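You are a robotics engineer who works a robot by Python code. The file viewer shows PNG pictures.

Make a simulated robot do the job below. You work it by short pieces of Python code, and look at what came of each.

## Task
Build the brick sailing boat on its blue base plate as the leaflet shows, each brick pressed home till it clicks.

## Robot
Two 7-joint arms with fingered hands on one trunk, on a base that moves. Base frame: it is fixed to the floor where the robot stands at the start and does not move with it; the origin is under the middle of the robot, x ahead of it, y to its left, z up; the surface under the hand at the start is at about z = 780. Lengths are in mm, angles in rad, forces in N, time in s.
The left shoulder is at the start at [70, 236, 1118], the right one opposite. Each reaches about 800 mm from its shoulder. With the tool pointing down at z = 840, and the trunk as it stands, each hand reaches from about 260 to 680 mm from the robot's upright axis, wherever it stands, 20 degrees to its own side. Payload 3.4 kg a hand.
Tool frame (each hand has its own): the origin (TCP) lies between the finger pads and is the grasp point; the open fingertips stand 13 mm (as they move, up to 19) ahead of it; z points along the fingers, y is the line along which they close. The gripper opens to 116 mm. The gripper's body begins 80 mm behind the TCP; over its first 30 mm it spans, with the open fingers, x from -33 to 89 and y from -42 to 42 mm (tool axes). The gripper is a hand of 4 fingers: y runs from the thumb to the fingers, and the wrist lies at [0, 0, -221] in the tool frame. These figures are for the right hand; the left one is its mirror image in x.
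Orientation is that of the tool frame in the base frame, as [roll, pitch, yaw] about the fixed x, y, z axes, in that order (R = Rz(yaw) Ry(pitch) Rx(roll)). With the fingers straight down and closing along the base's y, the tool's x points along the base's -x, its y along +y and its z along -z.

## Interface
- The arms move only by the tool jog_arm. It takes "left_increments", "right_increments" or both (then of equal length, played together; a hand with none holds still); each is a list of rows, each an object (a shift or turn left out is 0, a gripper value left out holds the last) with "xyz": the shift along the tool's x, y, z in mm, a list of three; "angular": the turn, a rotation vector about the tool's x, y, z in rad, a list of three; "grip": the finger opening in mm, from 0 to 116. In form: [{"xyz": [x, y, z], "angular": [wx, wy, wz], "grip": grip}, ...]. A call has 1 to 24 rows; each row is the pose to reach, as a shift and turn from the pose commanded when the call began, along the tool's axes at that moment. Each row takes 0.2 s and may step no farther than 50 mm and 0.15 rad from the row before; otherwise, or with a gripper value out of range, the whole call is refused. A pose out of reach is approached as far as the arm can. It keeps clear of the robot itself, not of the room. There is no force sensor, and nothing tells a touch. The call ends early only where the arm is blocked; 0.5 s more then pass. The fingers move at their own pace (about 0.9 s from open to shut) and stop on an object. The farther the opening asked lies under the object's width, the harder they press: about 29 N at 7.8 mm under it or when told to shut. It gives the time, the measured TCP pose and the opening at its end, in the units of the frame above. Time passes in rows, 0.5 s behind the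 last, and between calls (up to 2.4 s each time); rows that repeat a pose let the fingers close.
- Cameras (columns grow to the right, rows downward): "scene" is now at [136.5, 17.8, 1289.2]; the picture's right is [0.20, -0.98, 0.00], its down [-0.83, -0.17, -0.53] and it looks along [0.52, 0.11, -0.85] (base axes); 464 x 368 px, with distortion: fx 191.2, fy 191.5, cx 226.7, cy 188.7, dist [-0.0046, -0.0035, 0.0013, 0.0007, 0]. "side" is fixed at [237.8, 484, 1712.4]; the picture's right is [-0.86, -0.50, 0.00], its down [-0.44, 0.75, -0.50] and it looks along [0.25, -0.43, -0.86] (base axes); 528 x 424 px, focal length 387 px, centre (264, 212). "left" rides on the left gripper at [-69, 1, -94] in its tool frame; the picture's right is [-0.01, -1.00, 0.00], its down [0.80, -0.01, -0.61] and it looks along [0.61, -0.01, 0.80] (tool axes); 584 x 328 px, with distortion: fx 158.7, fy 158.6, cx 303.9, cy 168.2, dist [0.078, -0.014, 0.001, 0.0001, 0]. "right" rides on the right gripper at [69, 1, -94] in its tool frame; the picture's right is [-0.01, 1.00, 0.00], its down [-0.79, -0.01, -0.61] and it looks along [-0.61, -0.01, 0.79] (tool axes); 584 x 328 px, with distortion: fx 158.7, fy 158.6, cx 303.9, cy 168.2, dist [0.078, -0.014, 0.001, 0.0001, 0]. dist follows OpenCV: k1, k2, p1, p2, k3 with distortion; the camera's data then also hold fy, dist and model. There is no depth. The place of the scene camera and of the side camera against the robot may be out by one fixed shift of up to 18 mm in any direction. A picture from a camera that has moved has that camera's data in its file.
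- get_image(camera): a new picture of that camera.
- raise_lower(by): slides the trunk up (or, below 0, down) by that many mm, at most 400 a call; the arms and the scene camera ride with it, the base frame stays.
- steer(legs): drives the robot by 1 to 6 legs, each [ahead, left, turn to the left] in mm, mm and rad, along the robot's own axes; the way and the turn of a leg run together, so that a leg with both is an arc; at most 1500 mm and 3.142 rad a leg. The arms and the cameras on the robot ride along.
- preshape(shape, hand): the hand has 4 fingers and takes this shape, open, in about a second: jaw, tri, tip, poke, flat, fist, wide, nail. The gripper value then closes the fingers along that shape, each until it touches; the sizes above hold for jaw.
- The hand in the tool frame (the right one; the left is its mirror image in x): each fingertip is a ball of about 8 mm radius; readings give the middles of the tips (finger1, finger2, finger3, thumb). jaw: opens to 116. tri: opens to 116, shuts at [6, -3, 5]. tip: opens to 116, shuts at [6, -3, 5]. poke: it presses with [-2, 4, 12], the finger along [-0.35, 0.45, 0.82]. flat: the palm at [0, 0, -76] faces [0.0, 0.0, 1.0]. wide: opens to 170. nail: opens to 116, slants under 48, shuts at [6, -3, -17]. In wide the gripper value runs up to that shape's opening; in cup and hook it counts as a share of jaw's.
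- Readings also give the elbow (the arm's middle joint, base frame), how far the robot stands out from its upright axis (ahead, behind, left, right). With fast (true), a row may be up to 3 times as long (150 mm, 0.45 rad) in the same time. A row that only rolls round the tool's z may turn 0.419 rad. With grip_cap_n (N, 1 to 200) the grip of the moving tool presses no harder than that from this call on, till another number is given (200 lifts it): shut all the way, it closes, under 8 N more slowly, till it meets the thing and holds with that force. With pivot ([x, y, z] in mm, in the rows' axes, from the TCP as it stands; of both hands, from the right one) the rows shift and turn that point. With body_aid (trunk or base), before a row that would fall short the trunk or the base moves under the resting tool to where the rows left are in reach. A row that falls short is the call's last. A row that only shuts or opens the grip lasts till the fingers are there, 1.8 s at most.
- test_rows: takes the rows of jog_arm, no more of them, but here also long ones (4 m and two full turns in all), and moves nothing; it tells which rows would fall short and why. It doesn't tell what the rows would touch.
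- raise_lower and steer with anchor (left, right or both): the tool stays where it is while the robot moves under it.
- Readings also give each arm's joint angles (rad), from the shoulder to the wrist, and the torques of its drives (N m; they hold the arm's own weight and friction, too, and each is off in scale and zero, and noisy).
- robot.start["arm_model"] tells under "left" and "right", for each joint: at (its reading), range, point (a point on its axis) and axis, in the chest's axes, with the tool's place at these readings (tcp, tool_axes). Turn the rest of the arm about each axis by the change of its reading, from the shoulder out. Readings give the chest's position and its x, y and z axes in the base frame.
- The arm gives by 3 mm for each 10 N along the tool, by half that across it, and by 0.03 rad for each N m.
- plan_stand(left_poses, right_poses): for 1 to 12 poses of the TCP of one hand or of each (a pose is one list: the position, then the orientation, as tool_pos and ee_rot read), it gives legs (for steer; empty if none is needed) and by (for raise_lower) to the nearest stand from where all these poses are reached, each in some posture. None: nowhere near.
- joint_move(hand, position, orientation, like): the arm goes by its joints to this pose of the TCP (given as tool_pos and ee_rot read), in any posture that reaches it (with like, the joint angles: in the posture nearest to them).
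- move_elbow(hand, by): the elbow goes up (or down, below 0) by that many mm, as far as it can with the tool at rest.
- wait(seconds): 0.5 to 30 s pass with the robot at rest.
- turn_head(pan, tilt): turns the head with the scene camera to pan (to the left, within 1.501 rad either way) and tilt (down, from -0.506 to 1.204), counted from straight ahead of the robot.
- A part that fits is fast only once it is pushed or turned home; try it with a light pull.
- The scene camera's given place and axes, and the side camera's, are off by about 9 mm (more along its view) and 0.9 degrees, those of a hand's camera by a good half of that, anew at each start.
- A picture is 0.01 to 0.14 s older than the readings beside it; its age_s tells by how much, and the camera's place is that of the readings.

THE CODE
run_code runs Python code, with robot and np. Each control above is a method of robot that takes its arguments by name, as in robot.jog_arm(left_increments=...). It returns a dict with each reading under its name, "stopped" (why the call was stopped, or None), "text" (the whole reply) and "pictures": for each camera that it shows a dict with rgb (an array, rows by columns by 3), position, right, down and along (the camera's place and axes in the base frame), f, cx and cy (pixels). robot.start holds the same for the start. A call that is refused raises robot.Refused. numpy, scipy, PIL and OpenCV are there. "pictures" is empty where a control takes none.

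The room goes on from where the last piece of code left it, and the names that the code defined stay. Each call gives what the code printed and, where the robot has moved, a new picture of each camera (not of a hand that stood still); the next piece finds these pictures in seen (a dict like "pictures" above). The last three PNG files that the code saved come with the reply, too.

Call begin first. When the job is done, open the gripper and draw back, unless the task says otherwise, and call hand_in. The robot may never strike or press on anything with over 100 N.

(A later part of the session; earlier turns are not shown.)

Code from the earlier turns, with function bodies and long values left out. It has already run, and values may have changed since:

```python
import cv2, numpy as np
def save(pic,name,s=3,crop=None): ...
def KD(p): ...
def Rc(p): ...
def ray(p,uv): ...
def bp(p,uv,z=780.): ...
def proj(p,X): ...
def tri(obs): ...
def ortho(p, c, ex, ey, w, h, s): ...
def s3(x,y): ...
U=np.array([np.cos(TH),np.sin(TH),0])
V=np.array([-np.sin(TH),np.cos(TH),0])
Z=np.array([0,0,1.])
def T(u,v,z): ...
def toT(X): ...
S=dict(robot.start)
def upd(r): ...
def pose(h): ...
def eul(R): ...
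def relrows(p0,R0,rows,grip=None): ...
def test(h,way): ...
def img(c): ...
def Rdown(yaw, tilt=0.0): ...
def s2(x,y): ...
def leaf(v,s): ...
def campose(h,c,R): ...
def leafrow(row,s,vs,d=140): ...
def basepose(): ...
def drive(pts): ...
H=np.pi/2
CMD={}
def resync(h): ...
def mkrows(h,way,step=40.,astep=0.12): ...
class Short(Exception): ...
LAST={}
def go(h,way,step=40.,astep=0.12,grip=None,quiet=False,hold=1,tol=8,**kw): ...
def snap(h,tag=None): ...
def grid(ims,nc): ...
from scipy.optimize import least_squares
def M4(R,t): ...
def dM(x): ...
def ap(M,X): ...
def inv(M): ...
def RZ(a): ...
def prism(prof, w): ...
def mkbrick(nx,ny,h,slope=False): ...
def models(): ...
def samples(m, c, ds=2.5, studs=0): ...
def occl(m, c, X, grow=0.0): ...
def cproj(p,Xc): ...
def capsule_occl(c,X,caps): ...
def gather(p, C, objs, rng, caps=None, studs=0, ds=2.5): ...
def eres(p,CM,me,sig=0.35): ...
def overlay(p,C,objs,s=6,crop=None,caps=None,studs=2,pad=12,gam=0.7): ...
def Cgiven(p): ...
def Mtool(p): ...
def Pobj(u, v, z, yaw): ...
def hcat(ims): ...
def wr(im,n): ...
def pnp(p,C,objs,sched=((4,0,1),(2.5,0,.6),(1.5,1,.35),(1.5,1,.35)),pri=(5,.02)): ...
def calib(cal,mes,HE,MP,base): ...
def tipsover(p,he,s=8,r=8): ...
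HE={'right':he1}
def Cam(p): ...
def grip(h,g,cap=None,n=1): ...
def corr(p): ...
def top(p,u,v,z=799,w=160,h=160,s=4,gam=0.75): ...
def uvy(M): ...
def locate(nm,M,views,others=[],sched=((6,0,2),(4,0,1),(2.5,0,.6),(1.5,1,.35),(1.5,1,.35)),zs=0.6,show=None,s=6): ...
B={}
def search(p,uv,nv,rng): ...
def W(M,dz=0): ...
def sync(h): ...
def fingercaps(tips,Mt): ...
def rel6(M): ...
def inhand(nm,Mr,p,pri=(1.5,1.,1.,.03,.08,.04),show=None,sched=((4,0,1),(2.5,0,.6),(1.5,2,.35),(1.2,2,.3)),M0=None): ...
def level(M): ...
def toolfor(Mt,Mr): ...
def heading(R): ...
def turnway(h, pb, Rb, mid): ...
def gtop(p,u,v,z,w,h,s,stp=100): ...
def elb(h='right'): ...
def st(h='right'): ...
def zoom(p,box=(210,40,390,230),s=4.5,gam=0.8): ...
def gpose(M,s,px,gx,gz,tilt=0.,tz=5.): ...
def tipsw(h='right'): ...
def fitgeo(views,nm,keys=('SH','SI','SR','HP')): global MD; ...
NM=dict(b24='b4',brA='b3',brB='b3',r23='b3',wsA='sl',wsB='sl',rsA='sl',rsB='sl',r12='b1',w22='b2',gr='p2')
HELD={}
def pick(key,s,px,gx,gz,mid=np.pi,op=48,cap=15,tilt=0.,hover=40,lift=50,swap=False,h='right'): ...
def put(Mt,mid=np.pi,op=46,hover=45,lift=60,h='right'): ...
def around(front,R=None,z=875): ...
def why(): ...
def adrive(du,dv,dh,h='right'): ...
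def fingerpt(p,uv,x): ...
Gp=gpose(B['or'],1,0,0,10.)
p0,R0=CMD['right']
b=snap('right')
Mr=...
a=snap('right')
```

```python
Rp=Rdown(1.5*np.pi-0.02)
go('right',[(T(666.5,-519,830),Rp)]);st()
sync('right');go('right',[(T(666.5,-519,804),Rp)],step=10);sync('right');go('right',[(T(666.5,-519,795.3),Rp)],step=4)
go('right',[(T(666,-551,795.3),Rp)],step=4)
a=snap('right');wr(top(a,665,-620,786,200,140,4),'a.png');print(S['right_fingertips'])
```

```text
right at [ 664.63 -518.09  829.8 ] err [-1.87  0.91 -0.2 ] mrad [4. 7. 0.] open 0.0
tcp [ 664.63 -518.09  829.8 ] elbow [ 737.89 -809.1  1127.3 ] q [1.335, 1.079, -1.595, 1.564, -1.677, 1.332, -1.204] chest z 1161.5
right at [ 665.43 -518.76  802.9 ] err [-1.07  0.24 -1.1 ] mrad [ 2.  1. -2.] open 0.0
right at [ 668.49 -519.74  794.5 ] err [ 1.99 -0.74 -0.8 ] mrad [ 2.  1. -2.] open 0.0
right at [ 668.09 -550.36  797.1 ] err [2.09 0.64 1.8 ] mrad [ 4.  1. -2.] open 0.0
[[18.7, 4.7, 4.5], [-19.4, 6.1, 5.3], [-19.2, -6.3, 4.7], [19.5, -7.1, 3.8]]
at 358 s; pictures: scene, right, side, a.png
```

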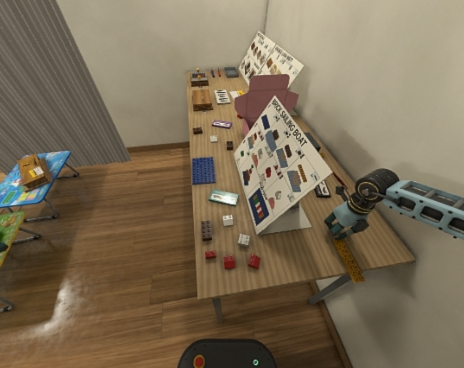

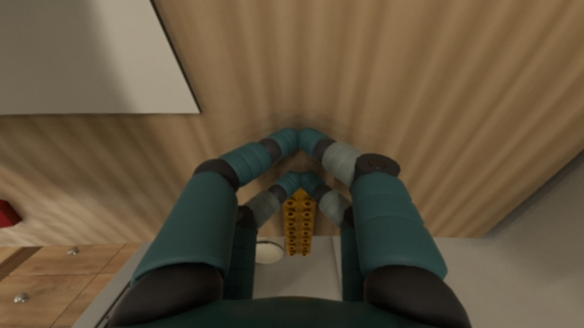

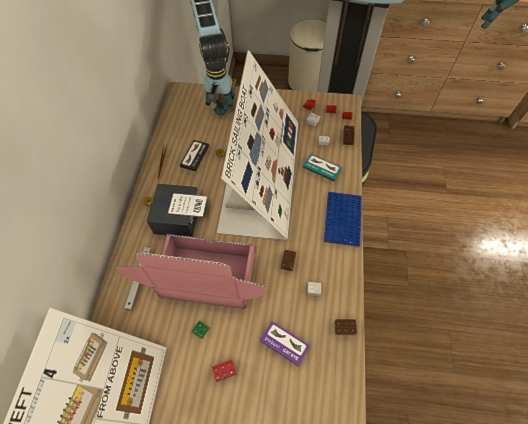

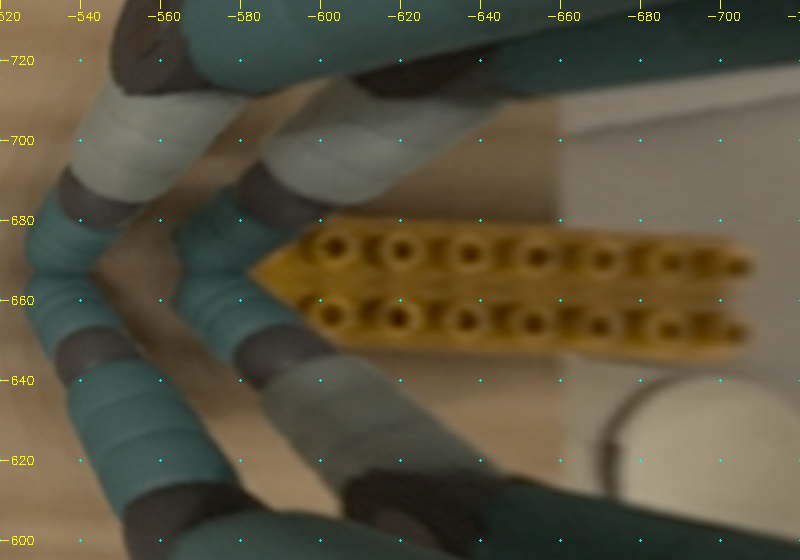

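```python
go('right',[(T(665,-572,794.5),Rp)],step=3)
go('right',[(T(665,-566,797),Rp),(T(665,-570,835),Rp),(T(665,-670,835),Rp)],step=15)
grip('right',46)
a=snap('right');B['or']=locate('p8',Pobj(663.3,-659.5,779.7,np.radians(178.2)),[a],zs=1.,show='b.png')
wr(top(a,665,-660,780,200,140,4),'a.png');st()
```

```text
right at [ 666.76 -572.75  796.7 ] err [ 1.76 -0.75  2.2 ] mrad [ 4.  1. -2.] open 0.0
right at [ 667.29 -670.25  838.4 ] err [ 2.29 -0.25  3.4 ] mrad [ 0.  1. -2.] open 0.0
grip 46.0 [[19.4, 30.5, 4.8], [-18.9, 30.3, 4.1], [-18.7, -31.5, 4.8], [18.9, -30.6, 3.7]]
p8 [ 662.61 -661.57  780.19  177.84] med res [0.12] dv [ 0.   -0.   -0.18]
tcp [ 667.37 -670.06  838.3 ] elbow [ 767.48 -942.11 1154.6 ] q [1.232, 1.592, -1.587, 2.162, -1.768, 1.278, -1.103] chest z 1161.7
at 364 s; pictures: scene, right, side, b.png, a.png
```

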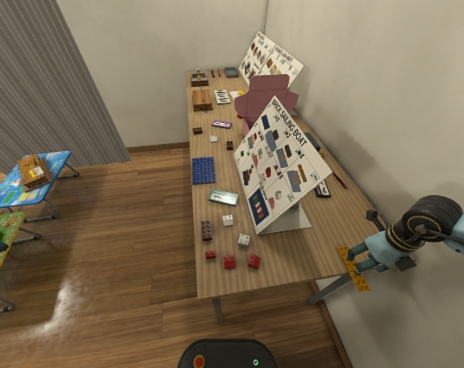

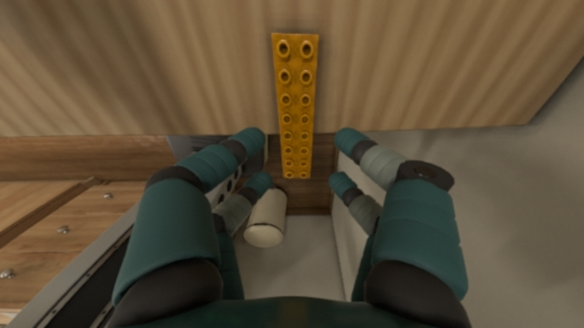

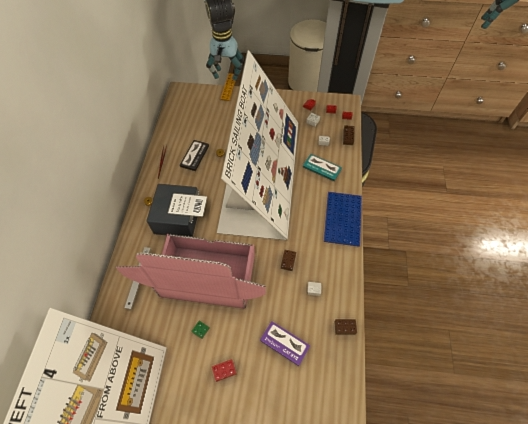

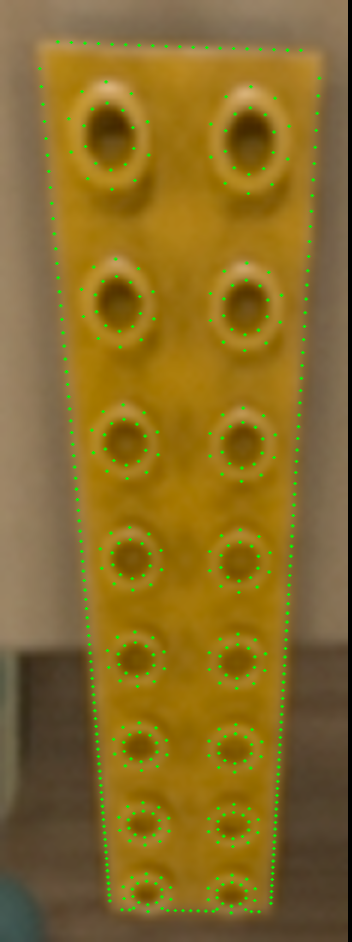

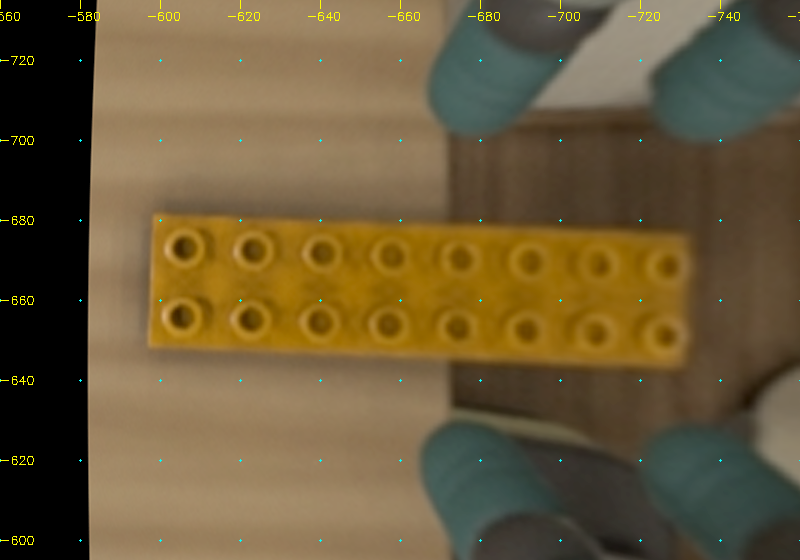

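```python
Gp=gpose(B['or'],1,19,-21.8,3.0)
sync('right');go('right',[W(Gp,22)],step=15);sync('right');go('right',[W(Gp,10)],step=6)
a=snap('right');Mr=inhand('p8',inv(Mtool(a))@B['or'],a);Mo=level(Mtool(a)@Mr);Gp=gpose(Mo,1,19,-21.8,3.0)
sync('right');go('right',[W(Gp,0)],step=4);st()
a=snap('right');Mr=inhand('p8',inv(Mtool(a))@Mo,a);print(ap(inv(Mr),a['tips']))
wr(zoom(a,(180,0,420,240),3.5),'a.png')
```

```text
right at [ 661.87 -702.19  809.1 ] err [ 0.79  0.14 -1.09] mrad [-2. -4.  2.] open 45.8
right at [ 660.13 -703.19  797.1 ] err [-0.94 -0.85 -1.09] mrad [4. 3. 1.] open 45.8
inhand [41.28  0.12 17.58] change [-0.34  0.89 -0.51] [-0.19  0.34 -0.06] res 0.1
right at [ 658.65 -702.34  788.1 ] err [-1.48  0.3   0.42] mrad [-0. -1.  2.] open 45.8
tcp [ 658.65 -702.34  788.1 ] elbow [ 763.9  -953.75 1149.8 ] q [1.115, 1.616, -1.676, 2.197, -1.908, 1.114, -1.026] chest z 1161.7
inhand [41.06  0.92  8.04] change [0.5  0.64 0.38] [-0.02  0.48  0.05] res 0.1
[[-21.65 -29.6    3.07]
 [-59.65 -30.14   2.55]
 [-59.81  32.36   2.73]
 [-22.22  31.5    4.15]]
at 367 s; pictures: scene, right, side, a.png
```

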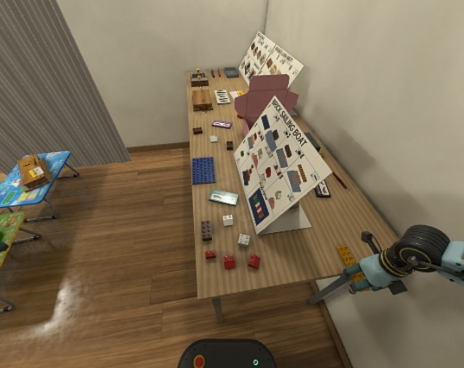

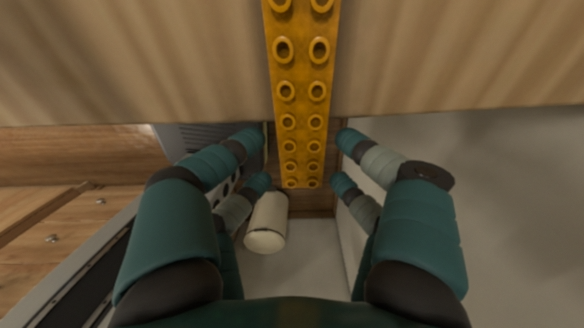

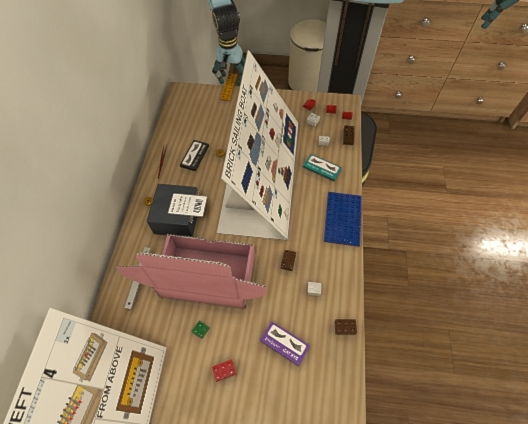

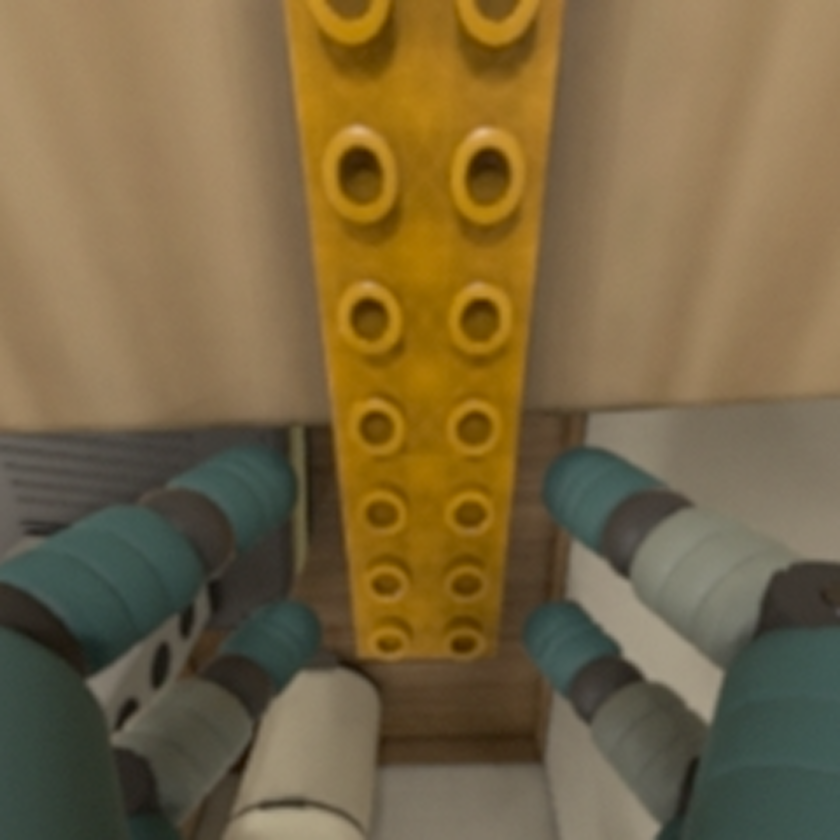

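```python
go('right',[(CMD['right'][0]-0.5*Z,None)])
grip('right',20,cap=10);upd(robot.wait(seconds=0.5));print(S['right_fingertips'])
a=snap('right');Mr=inhand('p8',Mr,a)
go('right',[(CMD['right'][0]+4*Z,None)],step=2)
a=snap('right');Mr=inhand('p8',Mr,a);print(S['right_fingertips'])
if S['right_opening']>24:
    go('right',[(CMD['right'][0]+14*Z,None),(CMD['right'][0]+T(0,70,18),None)],step=8)
b=snap('right');Mr=inhand('p8',Mr,b);print(S['right_fingertips']);HELD['right']=('or',Mr)
wr(hcat([zoom(a,(180,0,420,240),3.5),zoom(b,(180,0,420,240),3.5)]),'a.png')
```

```text
right at [ 658.71 -701.93  788.2 ] err [-1.41  0.71  1.02] mrad [2. 1. 2.] open 45.8
grip 28.7 [[18.8, 22.1, 4.2], [-18.3, 21.1, 3.6], [-19.3, -20.7, 6.1], [18.4, -21.5, 3.8]]
[[18.8, 22.1, 4.2], [-18.3, 21.1, 3.6], [-19.3, -20.7, 6.1], [18.4, -21.5, 3.8]]
inhand [40.73  0.27  7.22] change [-0.33  0.65  0.82] [ 0.11 -0.28 -0.39] res 0.11
right at [ 659.07 -701.86  790.2 ] err [-1.06  0.77 -0.98] mrad [2. 1. 2.] open 28.7
inhand [40.74  0.27  7.15] change [ 0.01 -0.    0.07] [ 0.05  0.06 -0.  ] res 0.11
[[18.8, 22.1, 4.2], [-18.3, 21.1, 3.6], [-19.3, -20.7, 6.1], [18.4, -21.5, 3.8]]
right at [ 659.94 -631.3   810.4 ] err [-0.18  1.34  1.22] mrad [0. 1. 2.] open 28.7
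inhand [40.74  0.26  7.14] change [-0.    0.01  0.01] [ 0.02 -0.02 -0.  ] res 0.1
[[18.8, 22.1, 4.2], [-18.3, 21.1, 3.6], [-19.3, -20.7, 6.1], [18.4, -21.5, 3.8]]
at 373 s; pictures: scene, right, side, a.png
```

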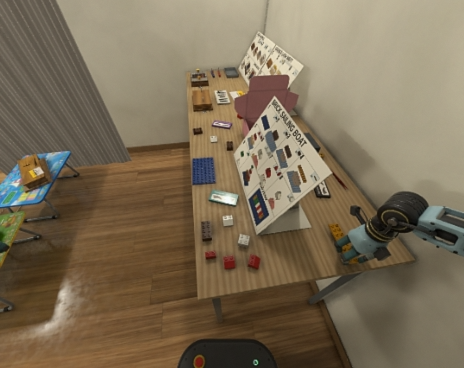

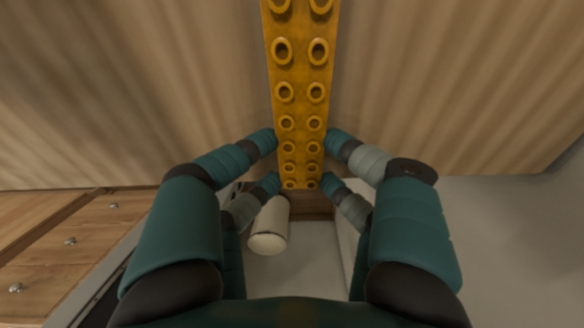

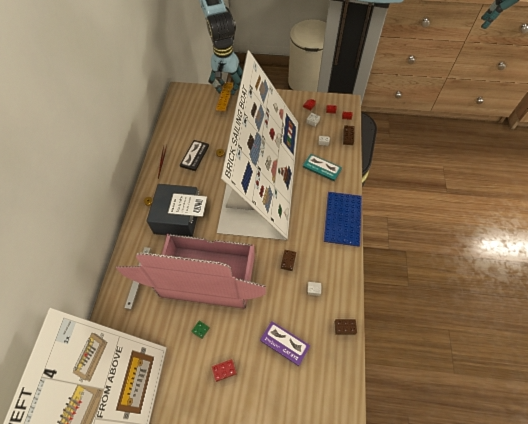

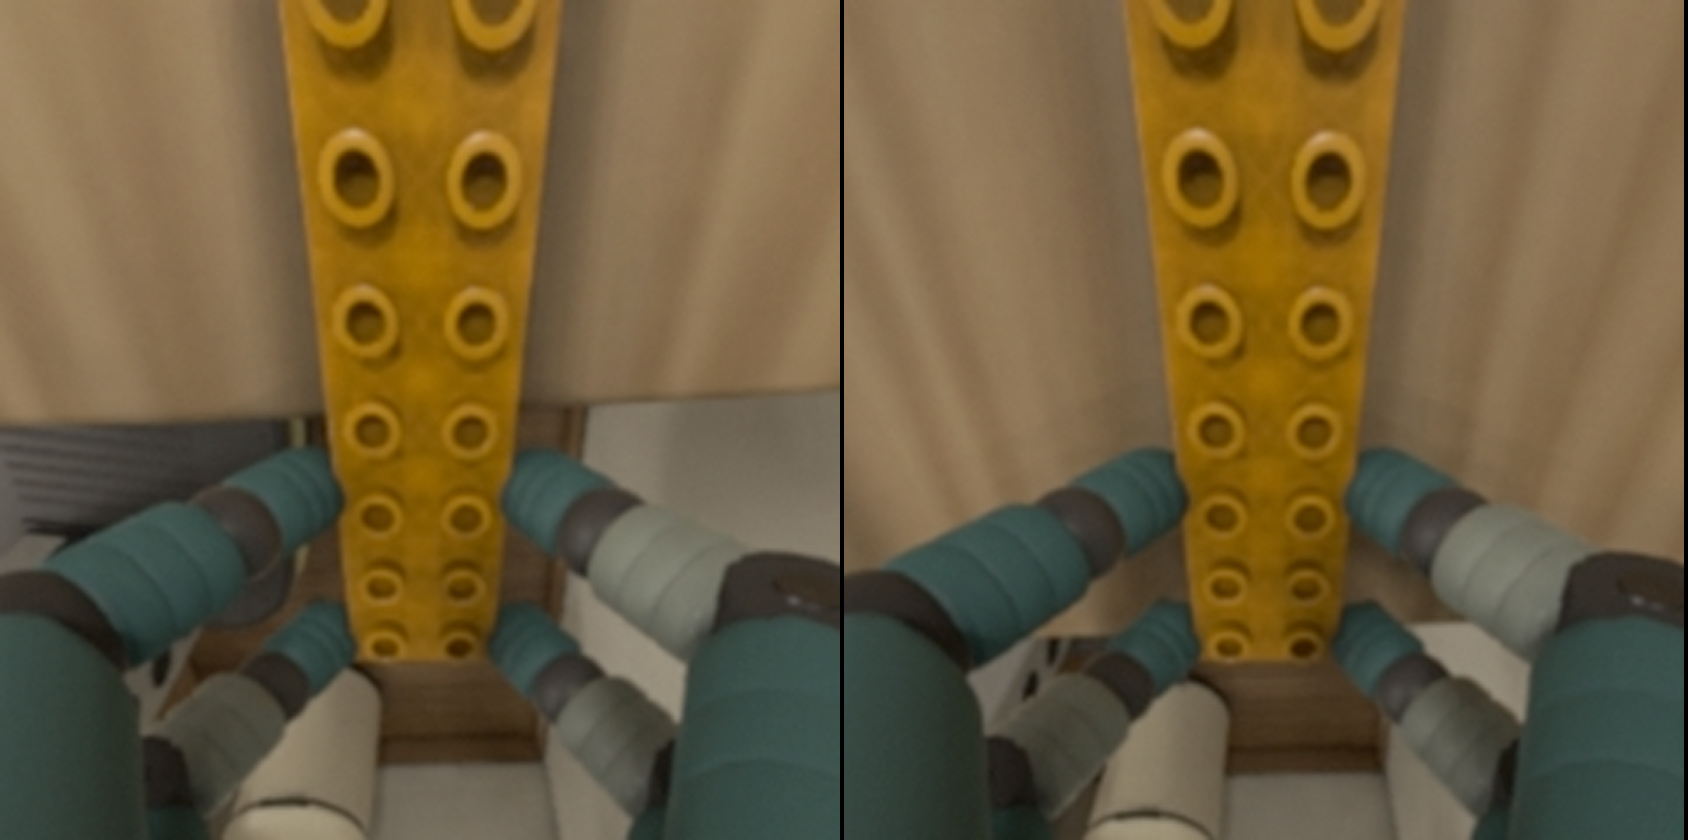

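```python
go('right',[(T(660,-630,880),None),(T(620,-650,900),Rdown(np.pi+0.3)),(T(400,-630,900),Rdown(np.pi+0.3))],step=25);st()
a=snap('right');Mr=inhand('p8',Mr,a)
drive([(-100,-957,None),(-130,-860,0.0)]);resync('right');resync('left');st()
drive([(-130,-170,0.0)]);resync('right');resync('left');st()
upd(robot.turn_head(pan=0.,tilt=0.95))
a=snap('right');Mr=inhand('p8',Mr,a);print(np.degrees(heading(CMD['right'][1])))
```

```text
right at [ 399.33 -629.36  902.  ] err [-0.67  0.64  2.  ] mrad [ 1.  0. -3.] open 28.6
tcp [ 399.33 -629.36  902.  ] elbow [ 688.18 -733.71 1127.  ] q [1.414, 0.749, -1.552, 2.227, -1.717, 1.571, 1.026] chest z 1159.7
inhand [40.77 -0.25  6.91] change [0.03 0.51 0.23] [-1.25 -0.09  0.56] res 0.16
base [-107.07 -954.53    1.42]
base [-135.3 -860.5   -0. ]
tcp [ 210.59 -962.    900.7 ] elbow [  152.44 -1261.08  1129.1 ] q [1.414, 0.749, -1.552, 2.227, -1.717, 1.571, 1.025] chest z 1160.8
base [-123.82 -178.67   -0.02]
tcp [ 218.73 -284.93  901.6 ] elbow [ 152.33 -585.49 1126.8 ] q [1.414, 0.749, -1.552, 2.227, -1.717, 1.571, 1.025] chest z 1160.9
inhand [40.9  -0.13  6.9 ] change [ 0.13 -0.12  0.01] [ 0.74 -0.03 -0.24] res 0.18
114.91199447313848
at 393 s; pictures: scene, right, left, side
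```

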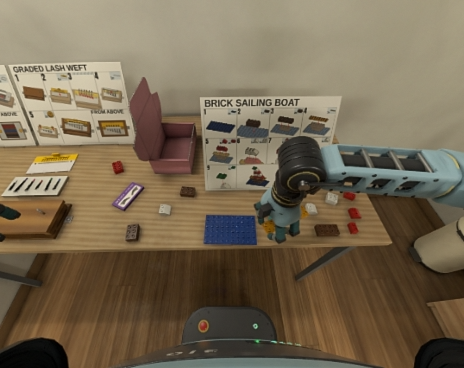

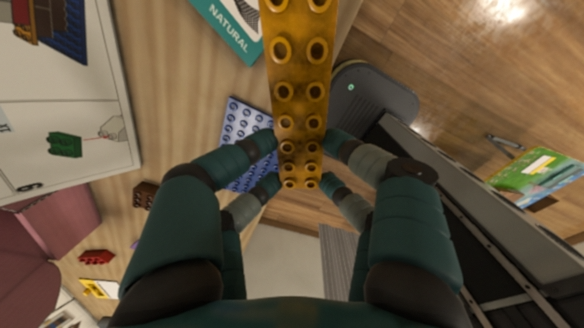

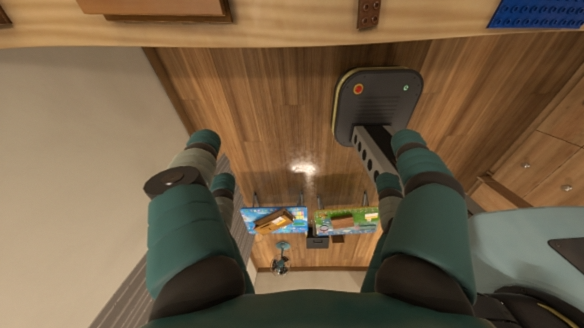

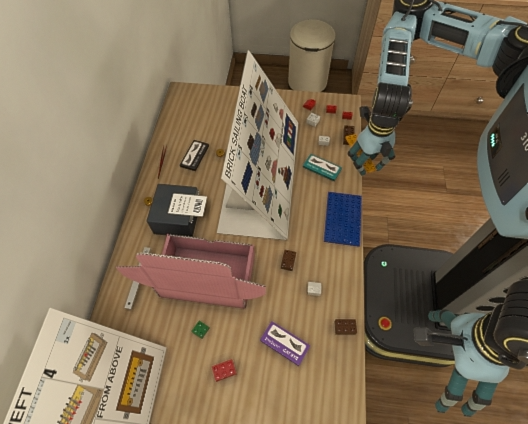

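```python
go('right',[(T(220,-150,880),Rdown(np.pi)),(T(195,-20,830),Rdown(np.pi))],step=25);st()
a=snap('right');Mr=inhand('p8',Mr,a);wr(top(a,230,-40,780,240,140,4),'a.png')
```

```text
right at [194.5  -20.39 829.6 ] err [-0.5  -0.39 -0.4 ] mrad [-2.  4. -2.] open 29.5
tcp [194.5  -20.39 829.6 ] elbow [ 189.87 -323.05 1089.7 ] q [1.312, -0.253, -1.703, 1.388, -1.805, 1.461, 0.082] chest z 1161.8
inhand [40.95 -0.17  7.15] change [ 0.05  0.04 -0.25] [ 0.01  0.12 -0.02] res 0.15
at 397 s; pictures: scene, right, side, a.png
```

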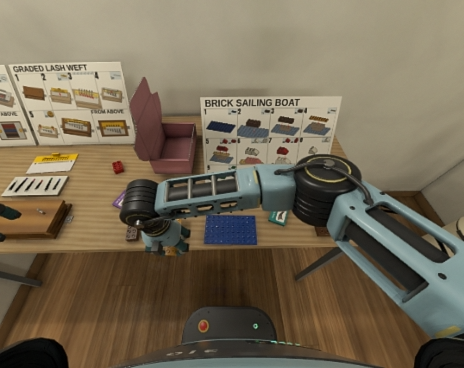

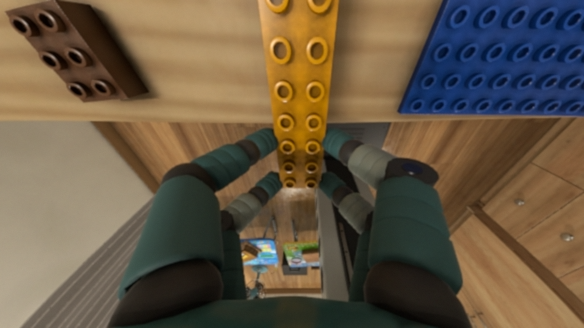

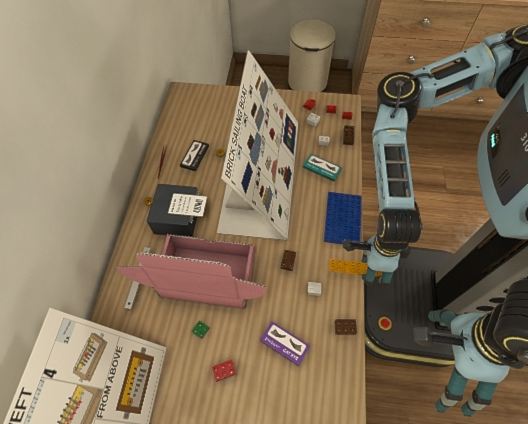

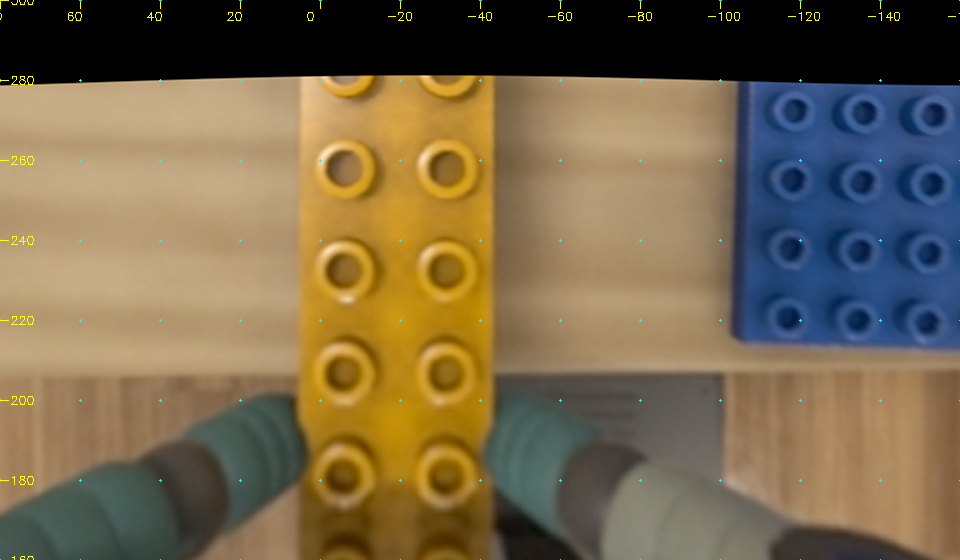

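```python
Mt=Pobj(218.3,-42,780,H);Tl=toolfor(Mt,Mr)
go('right',[W(Tl,25)],step=15);sync('right');go('right',[W(Tl,10)],step=6)
a=snap('right');wr(top(a,215,-42,780,160,100,4),'a.png');print(uvy(Mtool(a)@Mr))
def edge_u(p,vs,u0=207,z=780.):
    out=[]
    for v in vs:
        im=ortho(corr(p),T(u0,v,z),-V,-U,10,24,5).astype(float).mean(1);g=np.linalg.norm(im[5:]-im[:-5],axis=1);out.append(u0+12-(g.argmax()+3)/5)
    return np.array(out)
print(edge_u(a,[30,15,-85]))
```

```text
right at [177.25 -43.13 811.7 ] err [-0.11 -0.85 -0.45] mrad [-0.  3. -5.] open 29.5
right at [176.68 -41.14 797.8 ] err [-0.67  1.13  0.65] mrad [-2. -5.  4.] open 29.5
[217.66 -40.7  790.85  90.25]
[206.  206.  206.8]
at 399 s; pictures: scene, right, side, a.png
```

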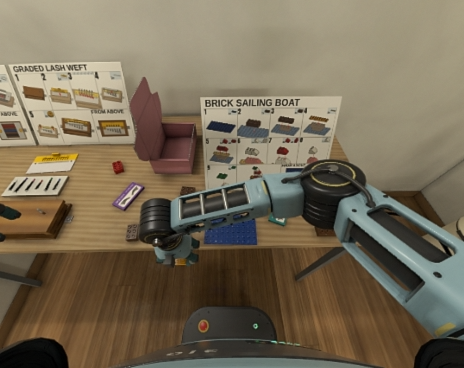

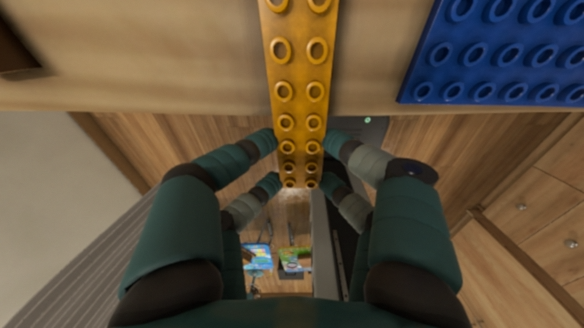

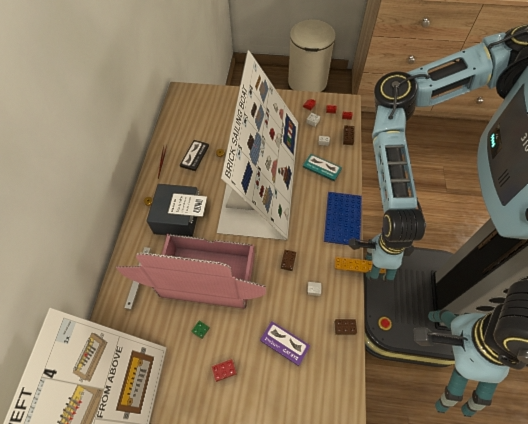

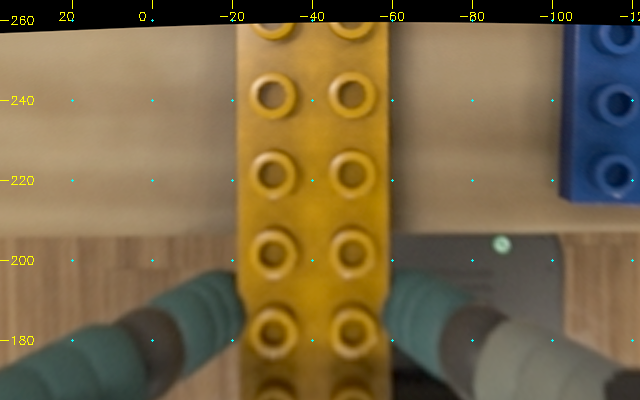

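```python
go('right',[(CMD['right'][0]-11.3*Z,None)],step=3)
a=snap('right');Mr2=inhand('p8',Mr,a);print(uvy(Mtool(a)@Mr2))
grip('right',46);a=snap('right')
go('right',[(CMD['right'][0]+15*Z,None)],step=5);go('right',[(CMD['right'][0]+T(20,0,45),None)],step=15)
b=snap('right');B['or']=locate('p8',level(Mtool(a)@Mr2),[b],show='b.png');del HELD['right']
wr(top(b,215,-42,780,160,160,4),'a.png');print(edge_u(b,[30,15,-85]))
```

```text
right at [178.1 -42.4 787.6] err [ 0.74 -0.13  1.75] mrad [-2. -5.  4.] open 28.8
inhand [40.93 -0.18  7.53] change [-0.02  0.01 -0.37] [-0.21  0.28  0.02] res 0.14
[219.06 -41.95 780.28  90.26]
grip 47.4 [[18.5, 31.5, 3.9], [-18.9, 30.9, 3.5], [-19.3, -30.7, 4.1], [18.6, -30.7, 4.0]]
right at [176.97 -40.72 802.1 ] err [-0.38  1.55  1.25] mrad [ 0. -5.  4.] open 47.5
right at [198.02 -42.13 845.9 ] err [0.66 0.14 0.05] mrad [-2. -5.  4.] open 47.5
p8 [219.86 -41.96 779.81  90.09] med res [0.14] dv [ 0.   -0.    0.17]
[207.4 207.6 208.2]
at 404 s; pictures: scene, right, side, b.png, a.png
```

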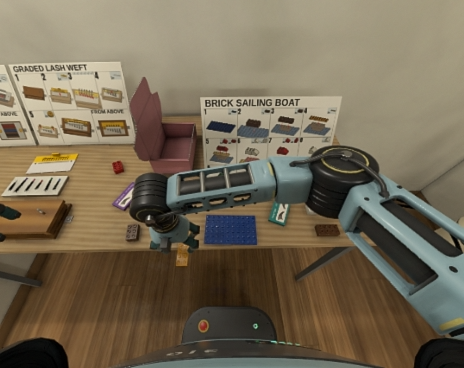

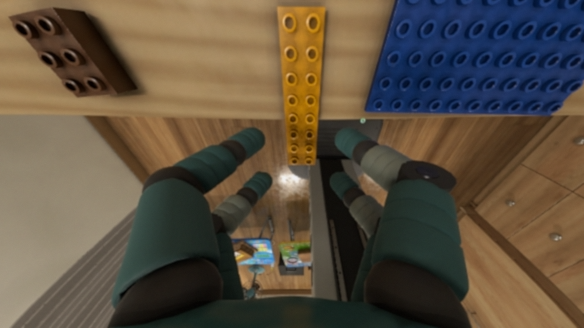

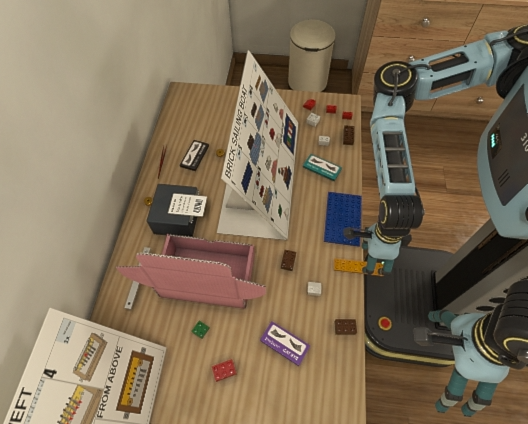

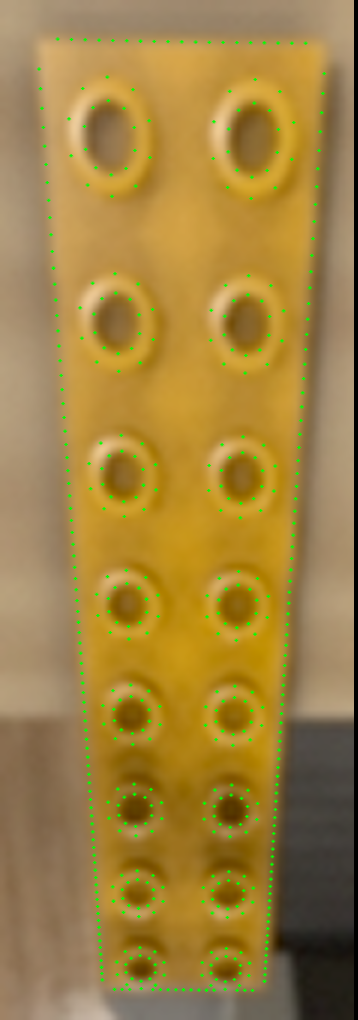

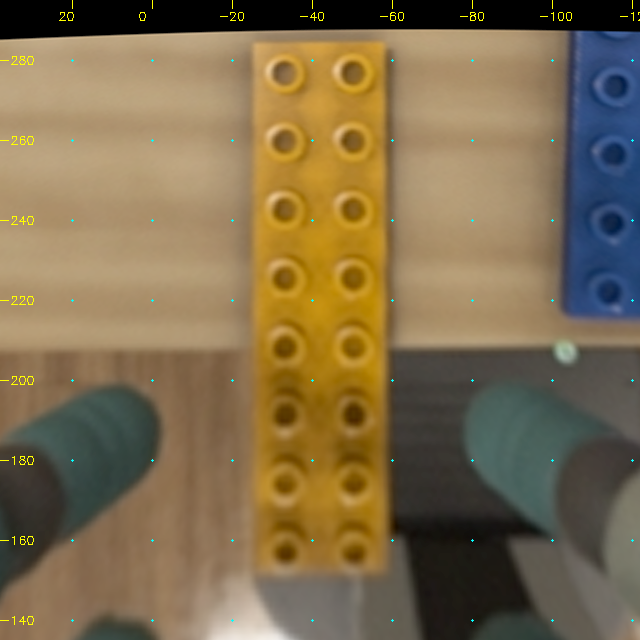

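```python
go('right',[(T(240,-120,880),Rdown(2.4)),(T(262,-200,870),Rdown(H))])
pa=snap('right')
go('right',[(T(262,-235,850),Rdown(H))]);pb=snap('right')
MP=locate('plate',Pobj(261,-183,780,-0.03),[pa,pb],zs=1.5,show='a.png',s=5)
go('right',[(T(250,-470,860),Rdown(H))]);a=snap('right');wr(top(a,290,-470,799,240,180,4),'c.png')
```

```text
right at [ 262.66 -198.45  870.7 ] err [0.66 1.55 0.7 ] mrad [ 3. -2.  5.] open 47.5
right at [ 262.71 -233.61  851.  ] err [0.71 1.39 1.  ] mrad [ 3. -2.  7.] open 47.5
plate [ 260.61 -182.13  780.75   -1.75] med res [0.18, 0.19] dv [-0.21  0.18  0.3   0.21 -0.18 -0.42]
right at [ 252.19 -468.79  860.  ] err [2.19 1.21 0.  ] mrad [ 3. -2.  7.] open 47.5
at 411 s; pictures: scene, right, side, a.png, c.png
```

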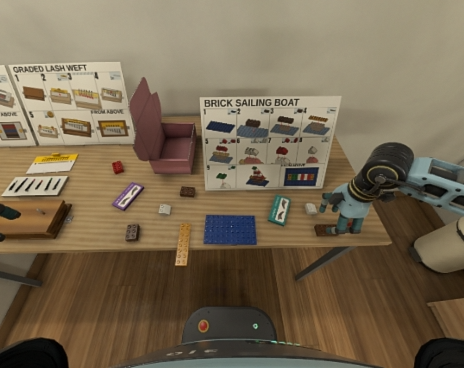

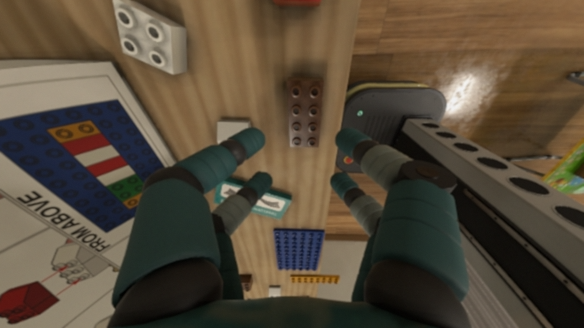

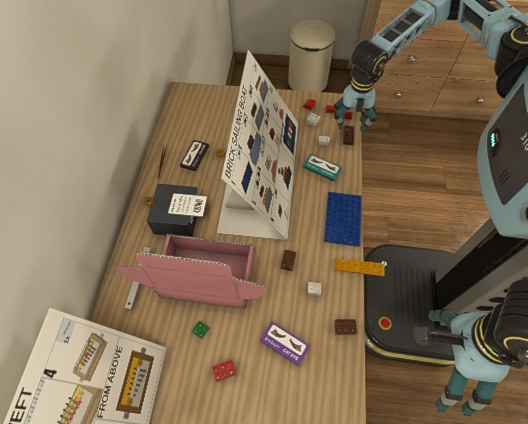

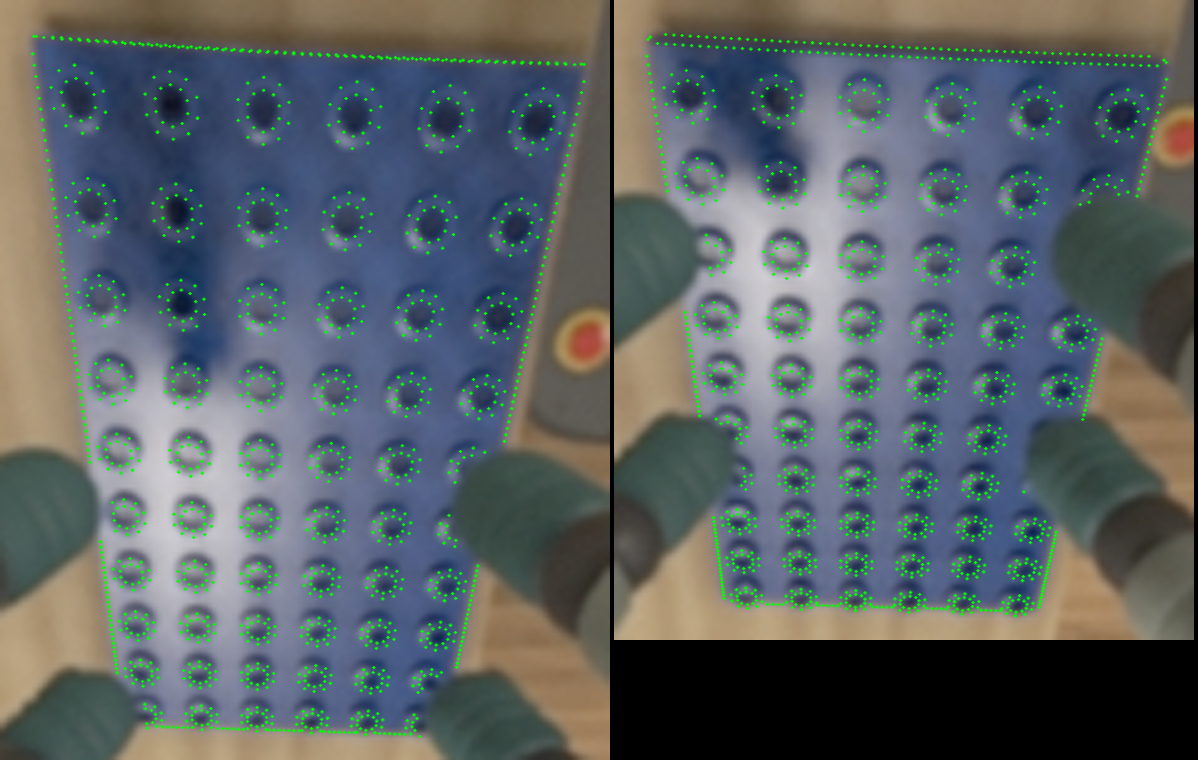

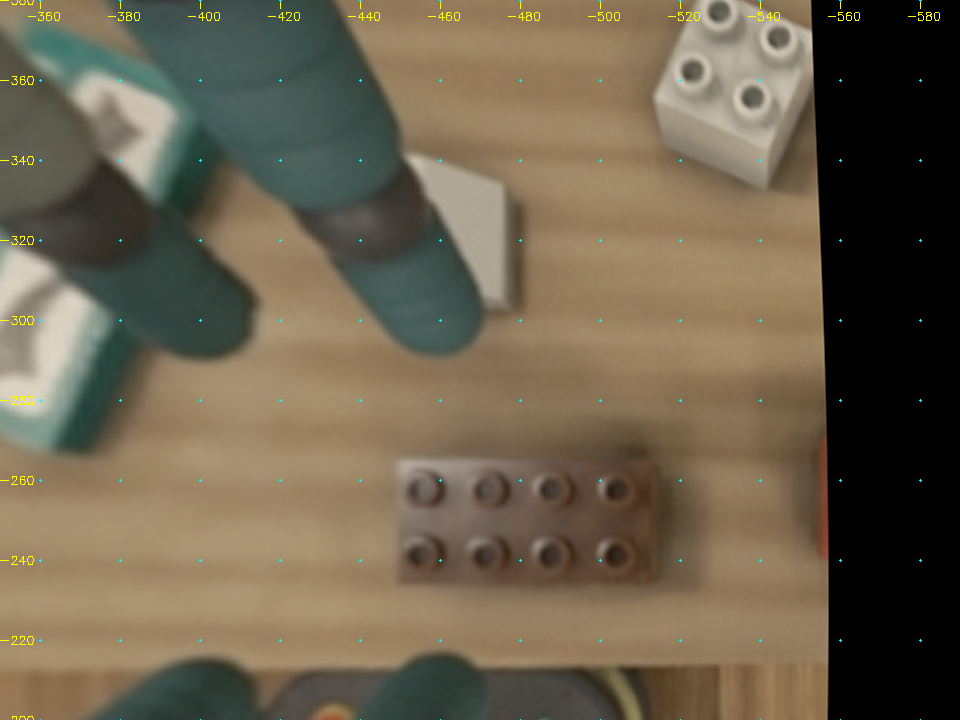

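```python
B['b24']=locate('b4',Pobj(250,-480.5,780,0),[a])
Mr=pick('b24',1,0,0,14.3,cap=25)
HP_,HB_=6.4,19.2
TG=dict(b24=(0,HP_),brA=(-24,HP_+HB_),brB=(24,HP_+HB_),r23=(-8,2*HP_+2*HB_),rsA=(32,2*HP_+2*HB_),w22=(-16,2*HP_+3*HB_),wsB=(16,2*HP_+3*HB_),r12=(-24,2*HP_+4*HB_),rsB=(0,2*HP_+4*HB_),wsA=(-16,2*HP_+5*HB_),gr=(-32,2*HP_+6*HB_));TG['or']=(0,HP_+2*HB_)
def tloc(k,flip=False): return M4(RZ(np.pi if flip else 0),[TG[k][0],0,TG[k][1]])
STK=[]
def stack(Mp): return [('plate',Mp)]+[(NM[k],Mp@tloc(k)) for k in STK]
def measure(key,Mr,Mp,p,flip=False,sched=((3.5,0,1),(2,1,.5),(1.3,2,.35),(1.2,2,.3)),hp=(1.,1.,1.,.03,.06,.04),show=None,s=6,crop=None):
    # returns brick-in-tool, plate-in-world (by this picture's tool reading), brick in its target frame
    he=HE[p['hand']];Mt=Mtool(p);Ms0=inv(Mt)@Mp;caps=fingercaps(p['tips'],np.eye(4));x=np.zeros(12);nm=NM[key]
    # the stack turns about the TCP, as the reading's errors do
    def un(x): return Mr@dM(x[:6]),dM(x[6:])@Ms0
    for rng,st_,sg in sched:
        a,b=un(x);ob=[(nm,a,1)]+[(n,M,1) for n,M in stack(b)]
        me=gather(p,he,ob,rng,caps,st_,ds=1.5)
        for (n,_,_),m in zip(ob,me):
            if m and n=='plate': m['w']=m['w']*0.6
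        def f(x):
            a,b=un(x);Ms=[a]+[M for n,M in stack(b)]
            return np.concatenate([0.6*eres(p,inv(he)@M,m,sg) for M,m in zip(Ms,me) if m]+[x[:6]/np.array(hp),x[6:]/np.array([3,3,1.,.005,.005,.03])])
        x=least_squares(f,x,x_scale=[1,1,1,.02,.02,.02]*2).x
    a,b=un(x);E=inv(b@tloc(key,flip))@a
    if flip: E=M4(RZ(np.pi),[0,0,0])@E@M4(RZ(np.pi),[0,0,0])
    print('E',rel6(E),'| hand',a[:3,3],'| plate',uvy(Mt@b),'res',[round(float(np.median(np.abs(m['d'][m['K']<100]))),2) for m in me if m and (m['K']<100).any()])
    LAST['mk']=lambda s=s,crop=crop:overlay(p,he,[(nm,a,1)]+[(n,M,1) for n,M in stack(b)],s,crop,caps=caps,pad=6)
    if show: wr(LAST['mk'](),show)
    return a,Mt@b,E
Tl=toolfor(MP@tloc('b24'),Mr)
go('right',[W(Tl,50),W(Tl,16)],step=25)
a=snap('right');Mr,MPx,E=measure('b24',Mr,MP,a,show='a.png')
```

```text
b4 [ 249.21 -481.05  779.84    0.  ] med res [0.24] dv [-0.   -0.    0.16]
right at [ 251.86 -481.49  840.2 ] err [ 2.65 -0.44  1.06] mrad [ 5. -2.  7.] open 47.8
b4 [ 248.81 -481.3   779.76   -0.21] med res [0.14] dv [0.   0.   0.18]
right at [ 249.6  -483.46  797.8 ] err [ 0.79 -2.16 -1.26] mrad [ 4. -1. -0.] open 47.8
inhand [-2.16  0.08 17.66] change [-0.07  0.73  0.39] [-0.47 -0.37  0.04] res 0.18
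grip 30.0 [[18.9, 21.3, 4.7], [-19.1, 20.5, 4.3], [-18.7, -20.4, 4.3], [19.0, -19.2, 3.5]]
right at [ 247.84 -482.49  847.9 ] err [-0.97 -1.19 -1.16] mrad [ 4. -1. -0.] open 30.0
inhand [-2.36  0.3  16.74] change [-0.19 -0.22  0.92] [ 1.64  0.04 -0.39] res 0.12
[[18.9, 21.3, 4.7], [-19.1, 20.5, 4.3], [-18.7, -20.4, 4.3], [19.0, -19.2, 3.5]]
tcp [ 247.84 -482.49  847.9 ] elbow [  20.31 -676.2  1133.8 ] q [1.22, 1.347, -1.506, 2.147, -1.789, 1.377, 0.803] chest z 1162.3
right at [ 261.44 -185.3   819.1 ] err [ 0.59 -0.8  -0.79] mrad [ 2. -2. -4.] open 30.0
E [ 1.18  0.32 15.8   1.3  -0.23 -0.68] | hand [-2.52  0.17 16.61] | plate [ 261.08 -181.5   780.29   -1.77] res [0.19, 0.18]
at 421 s; pictures: scene, right, side, b.png, a.png
```

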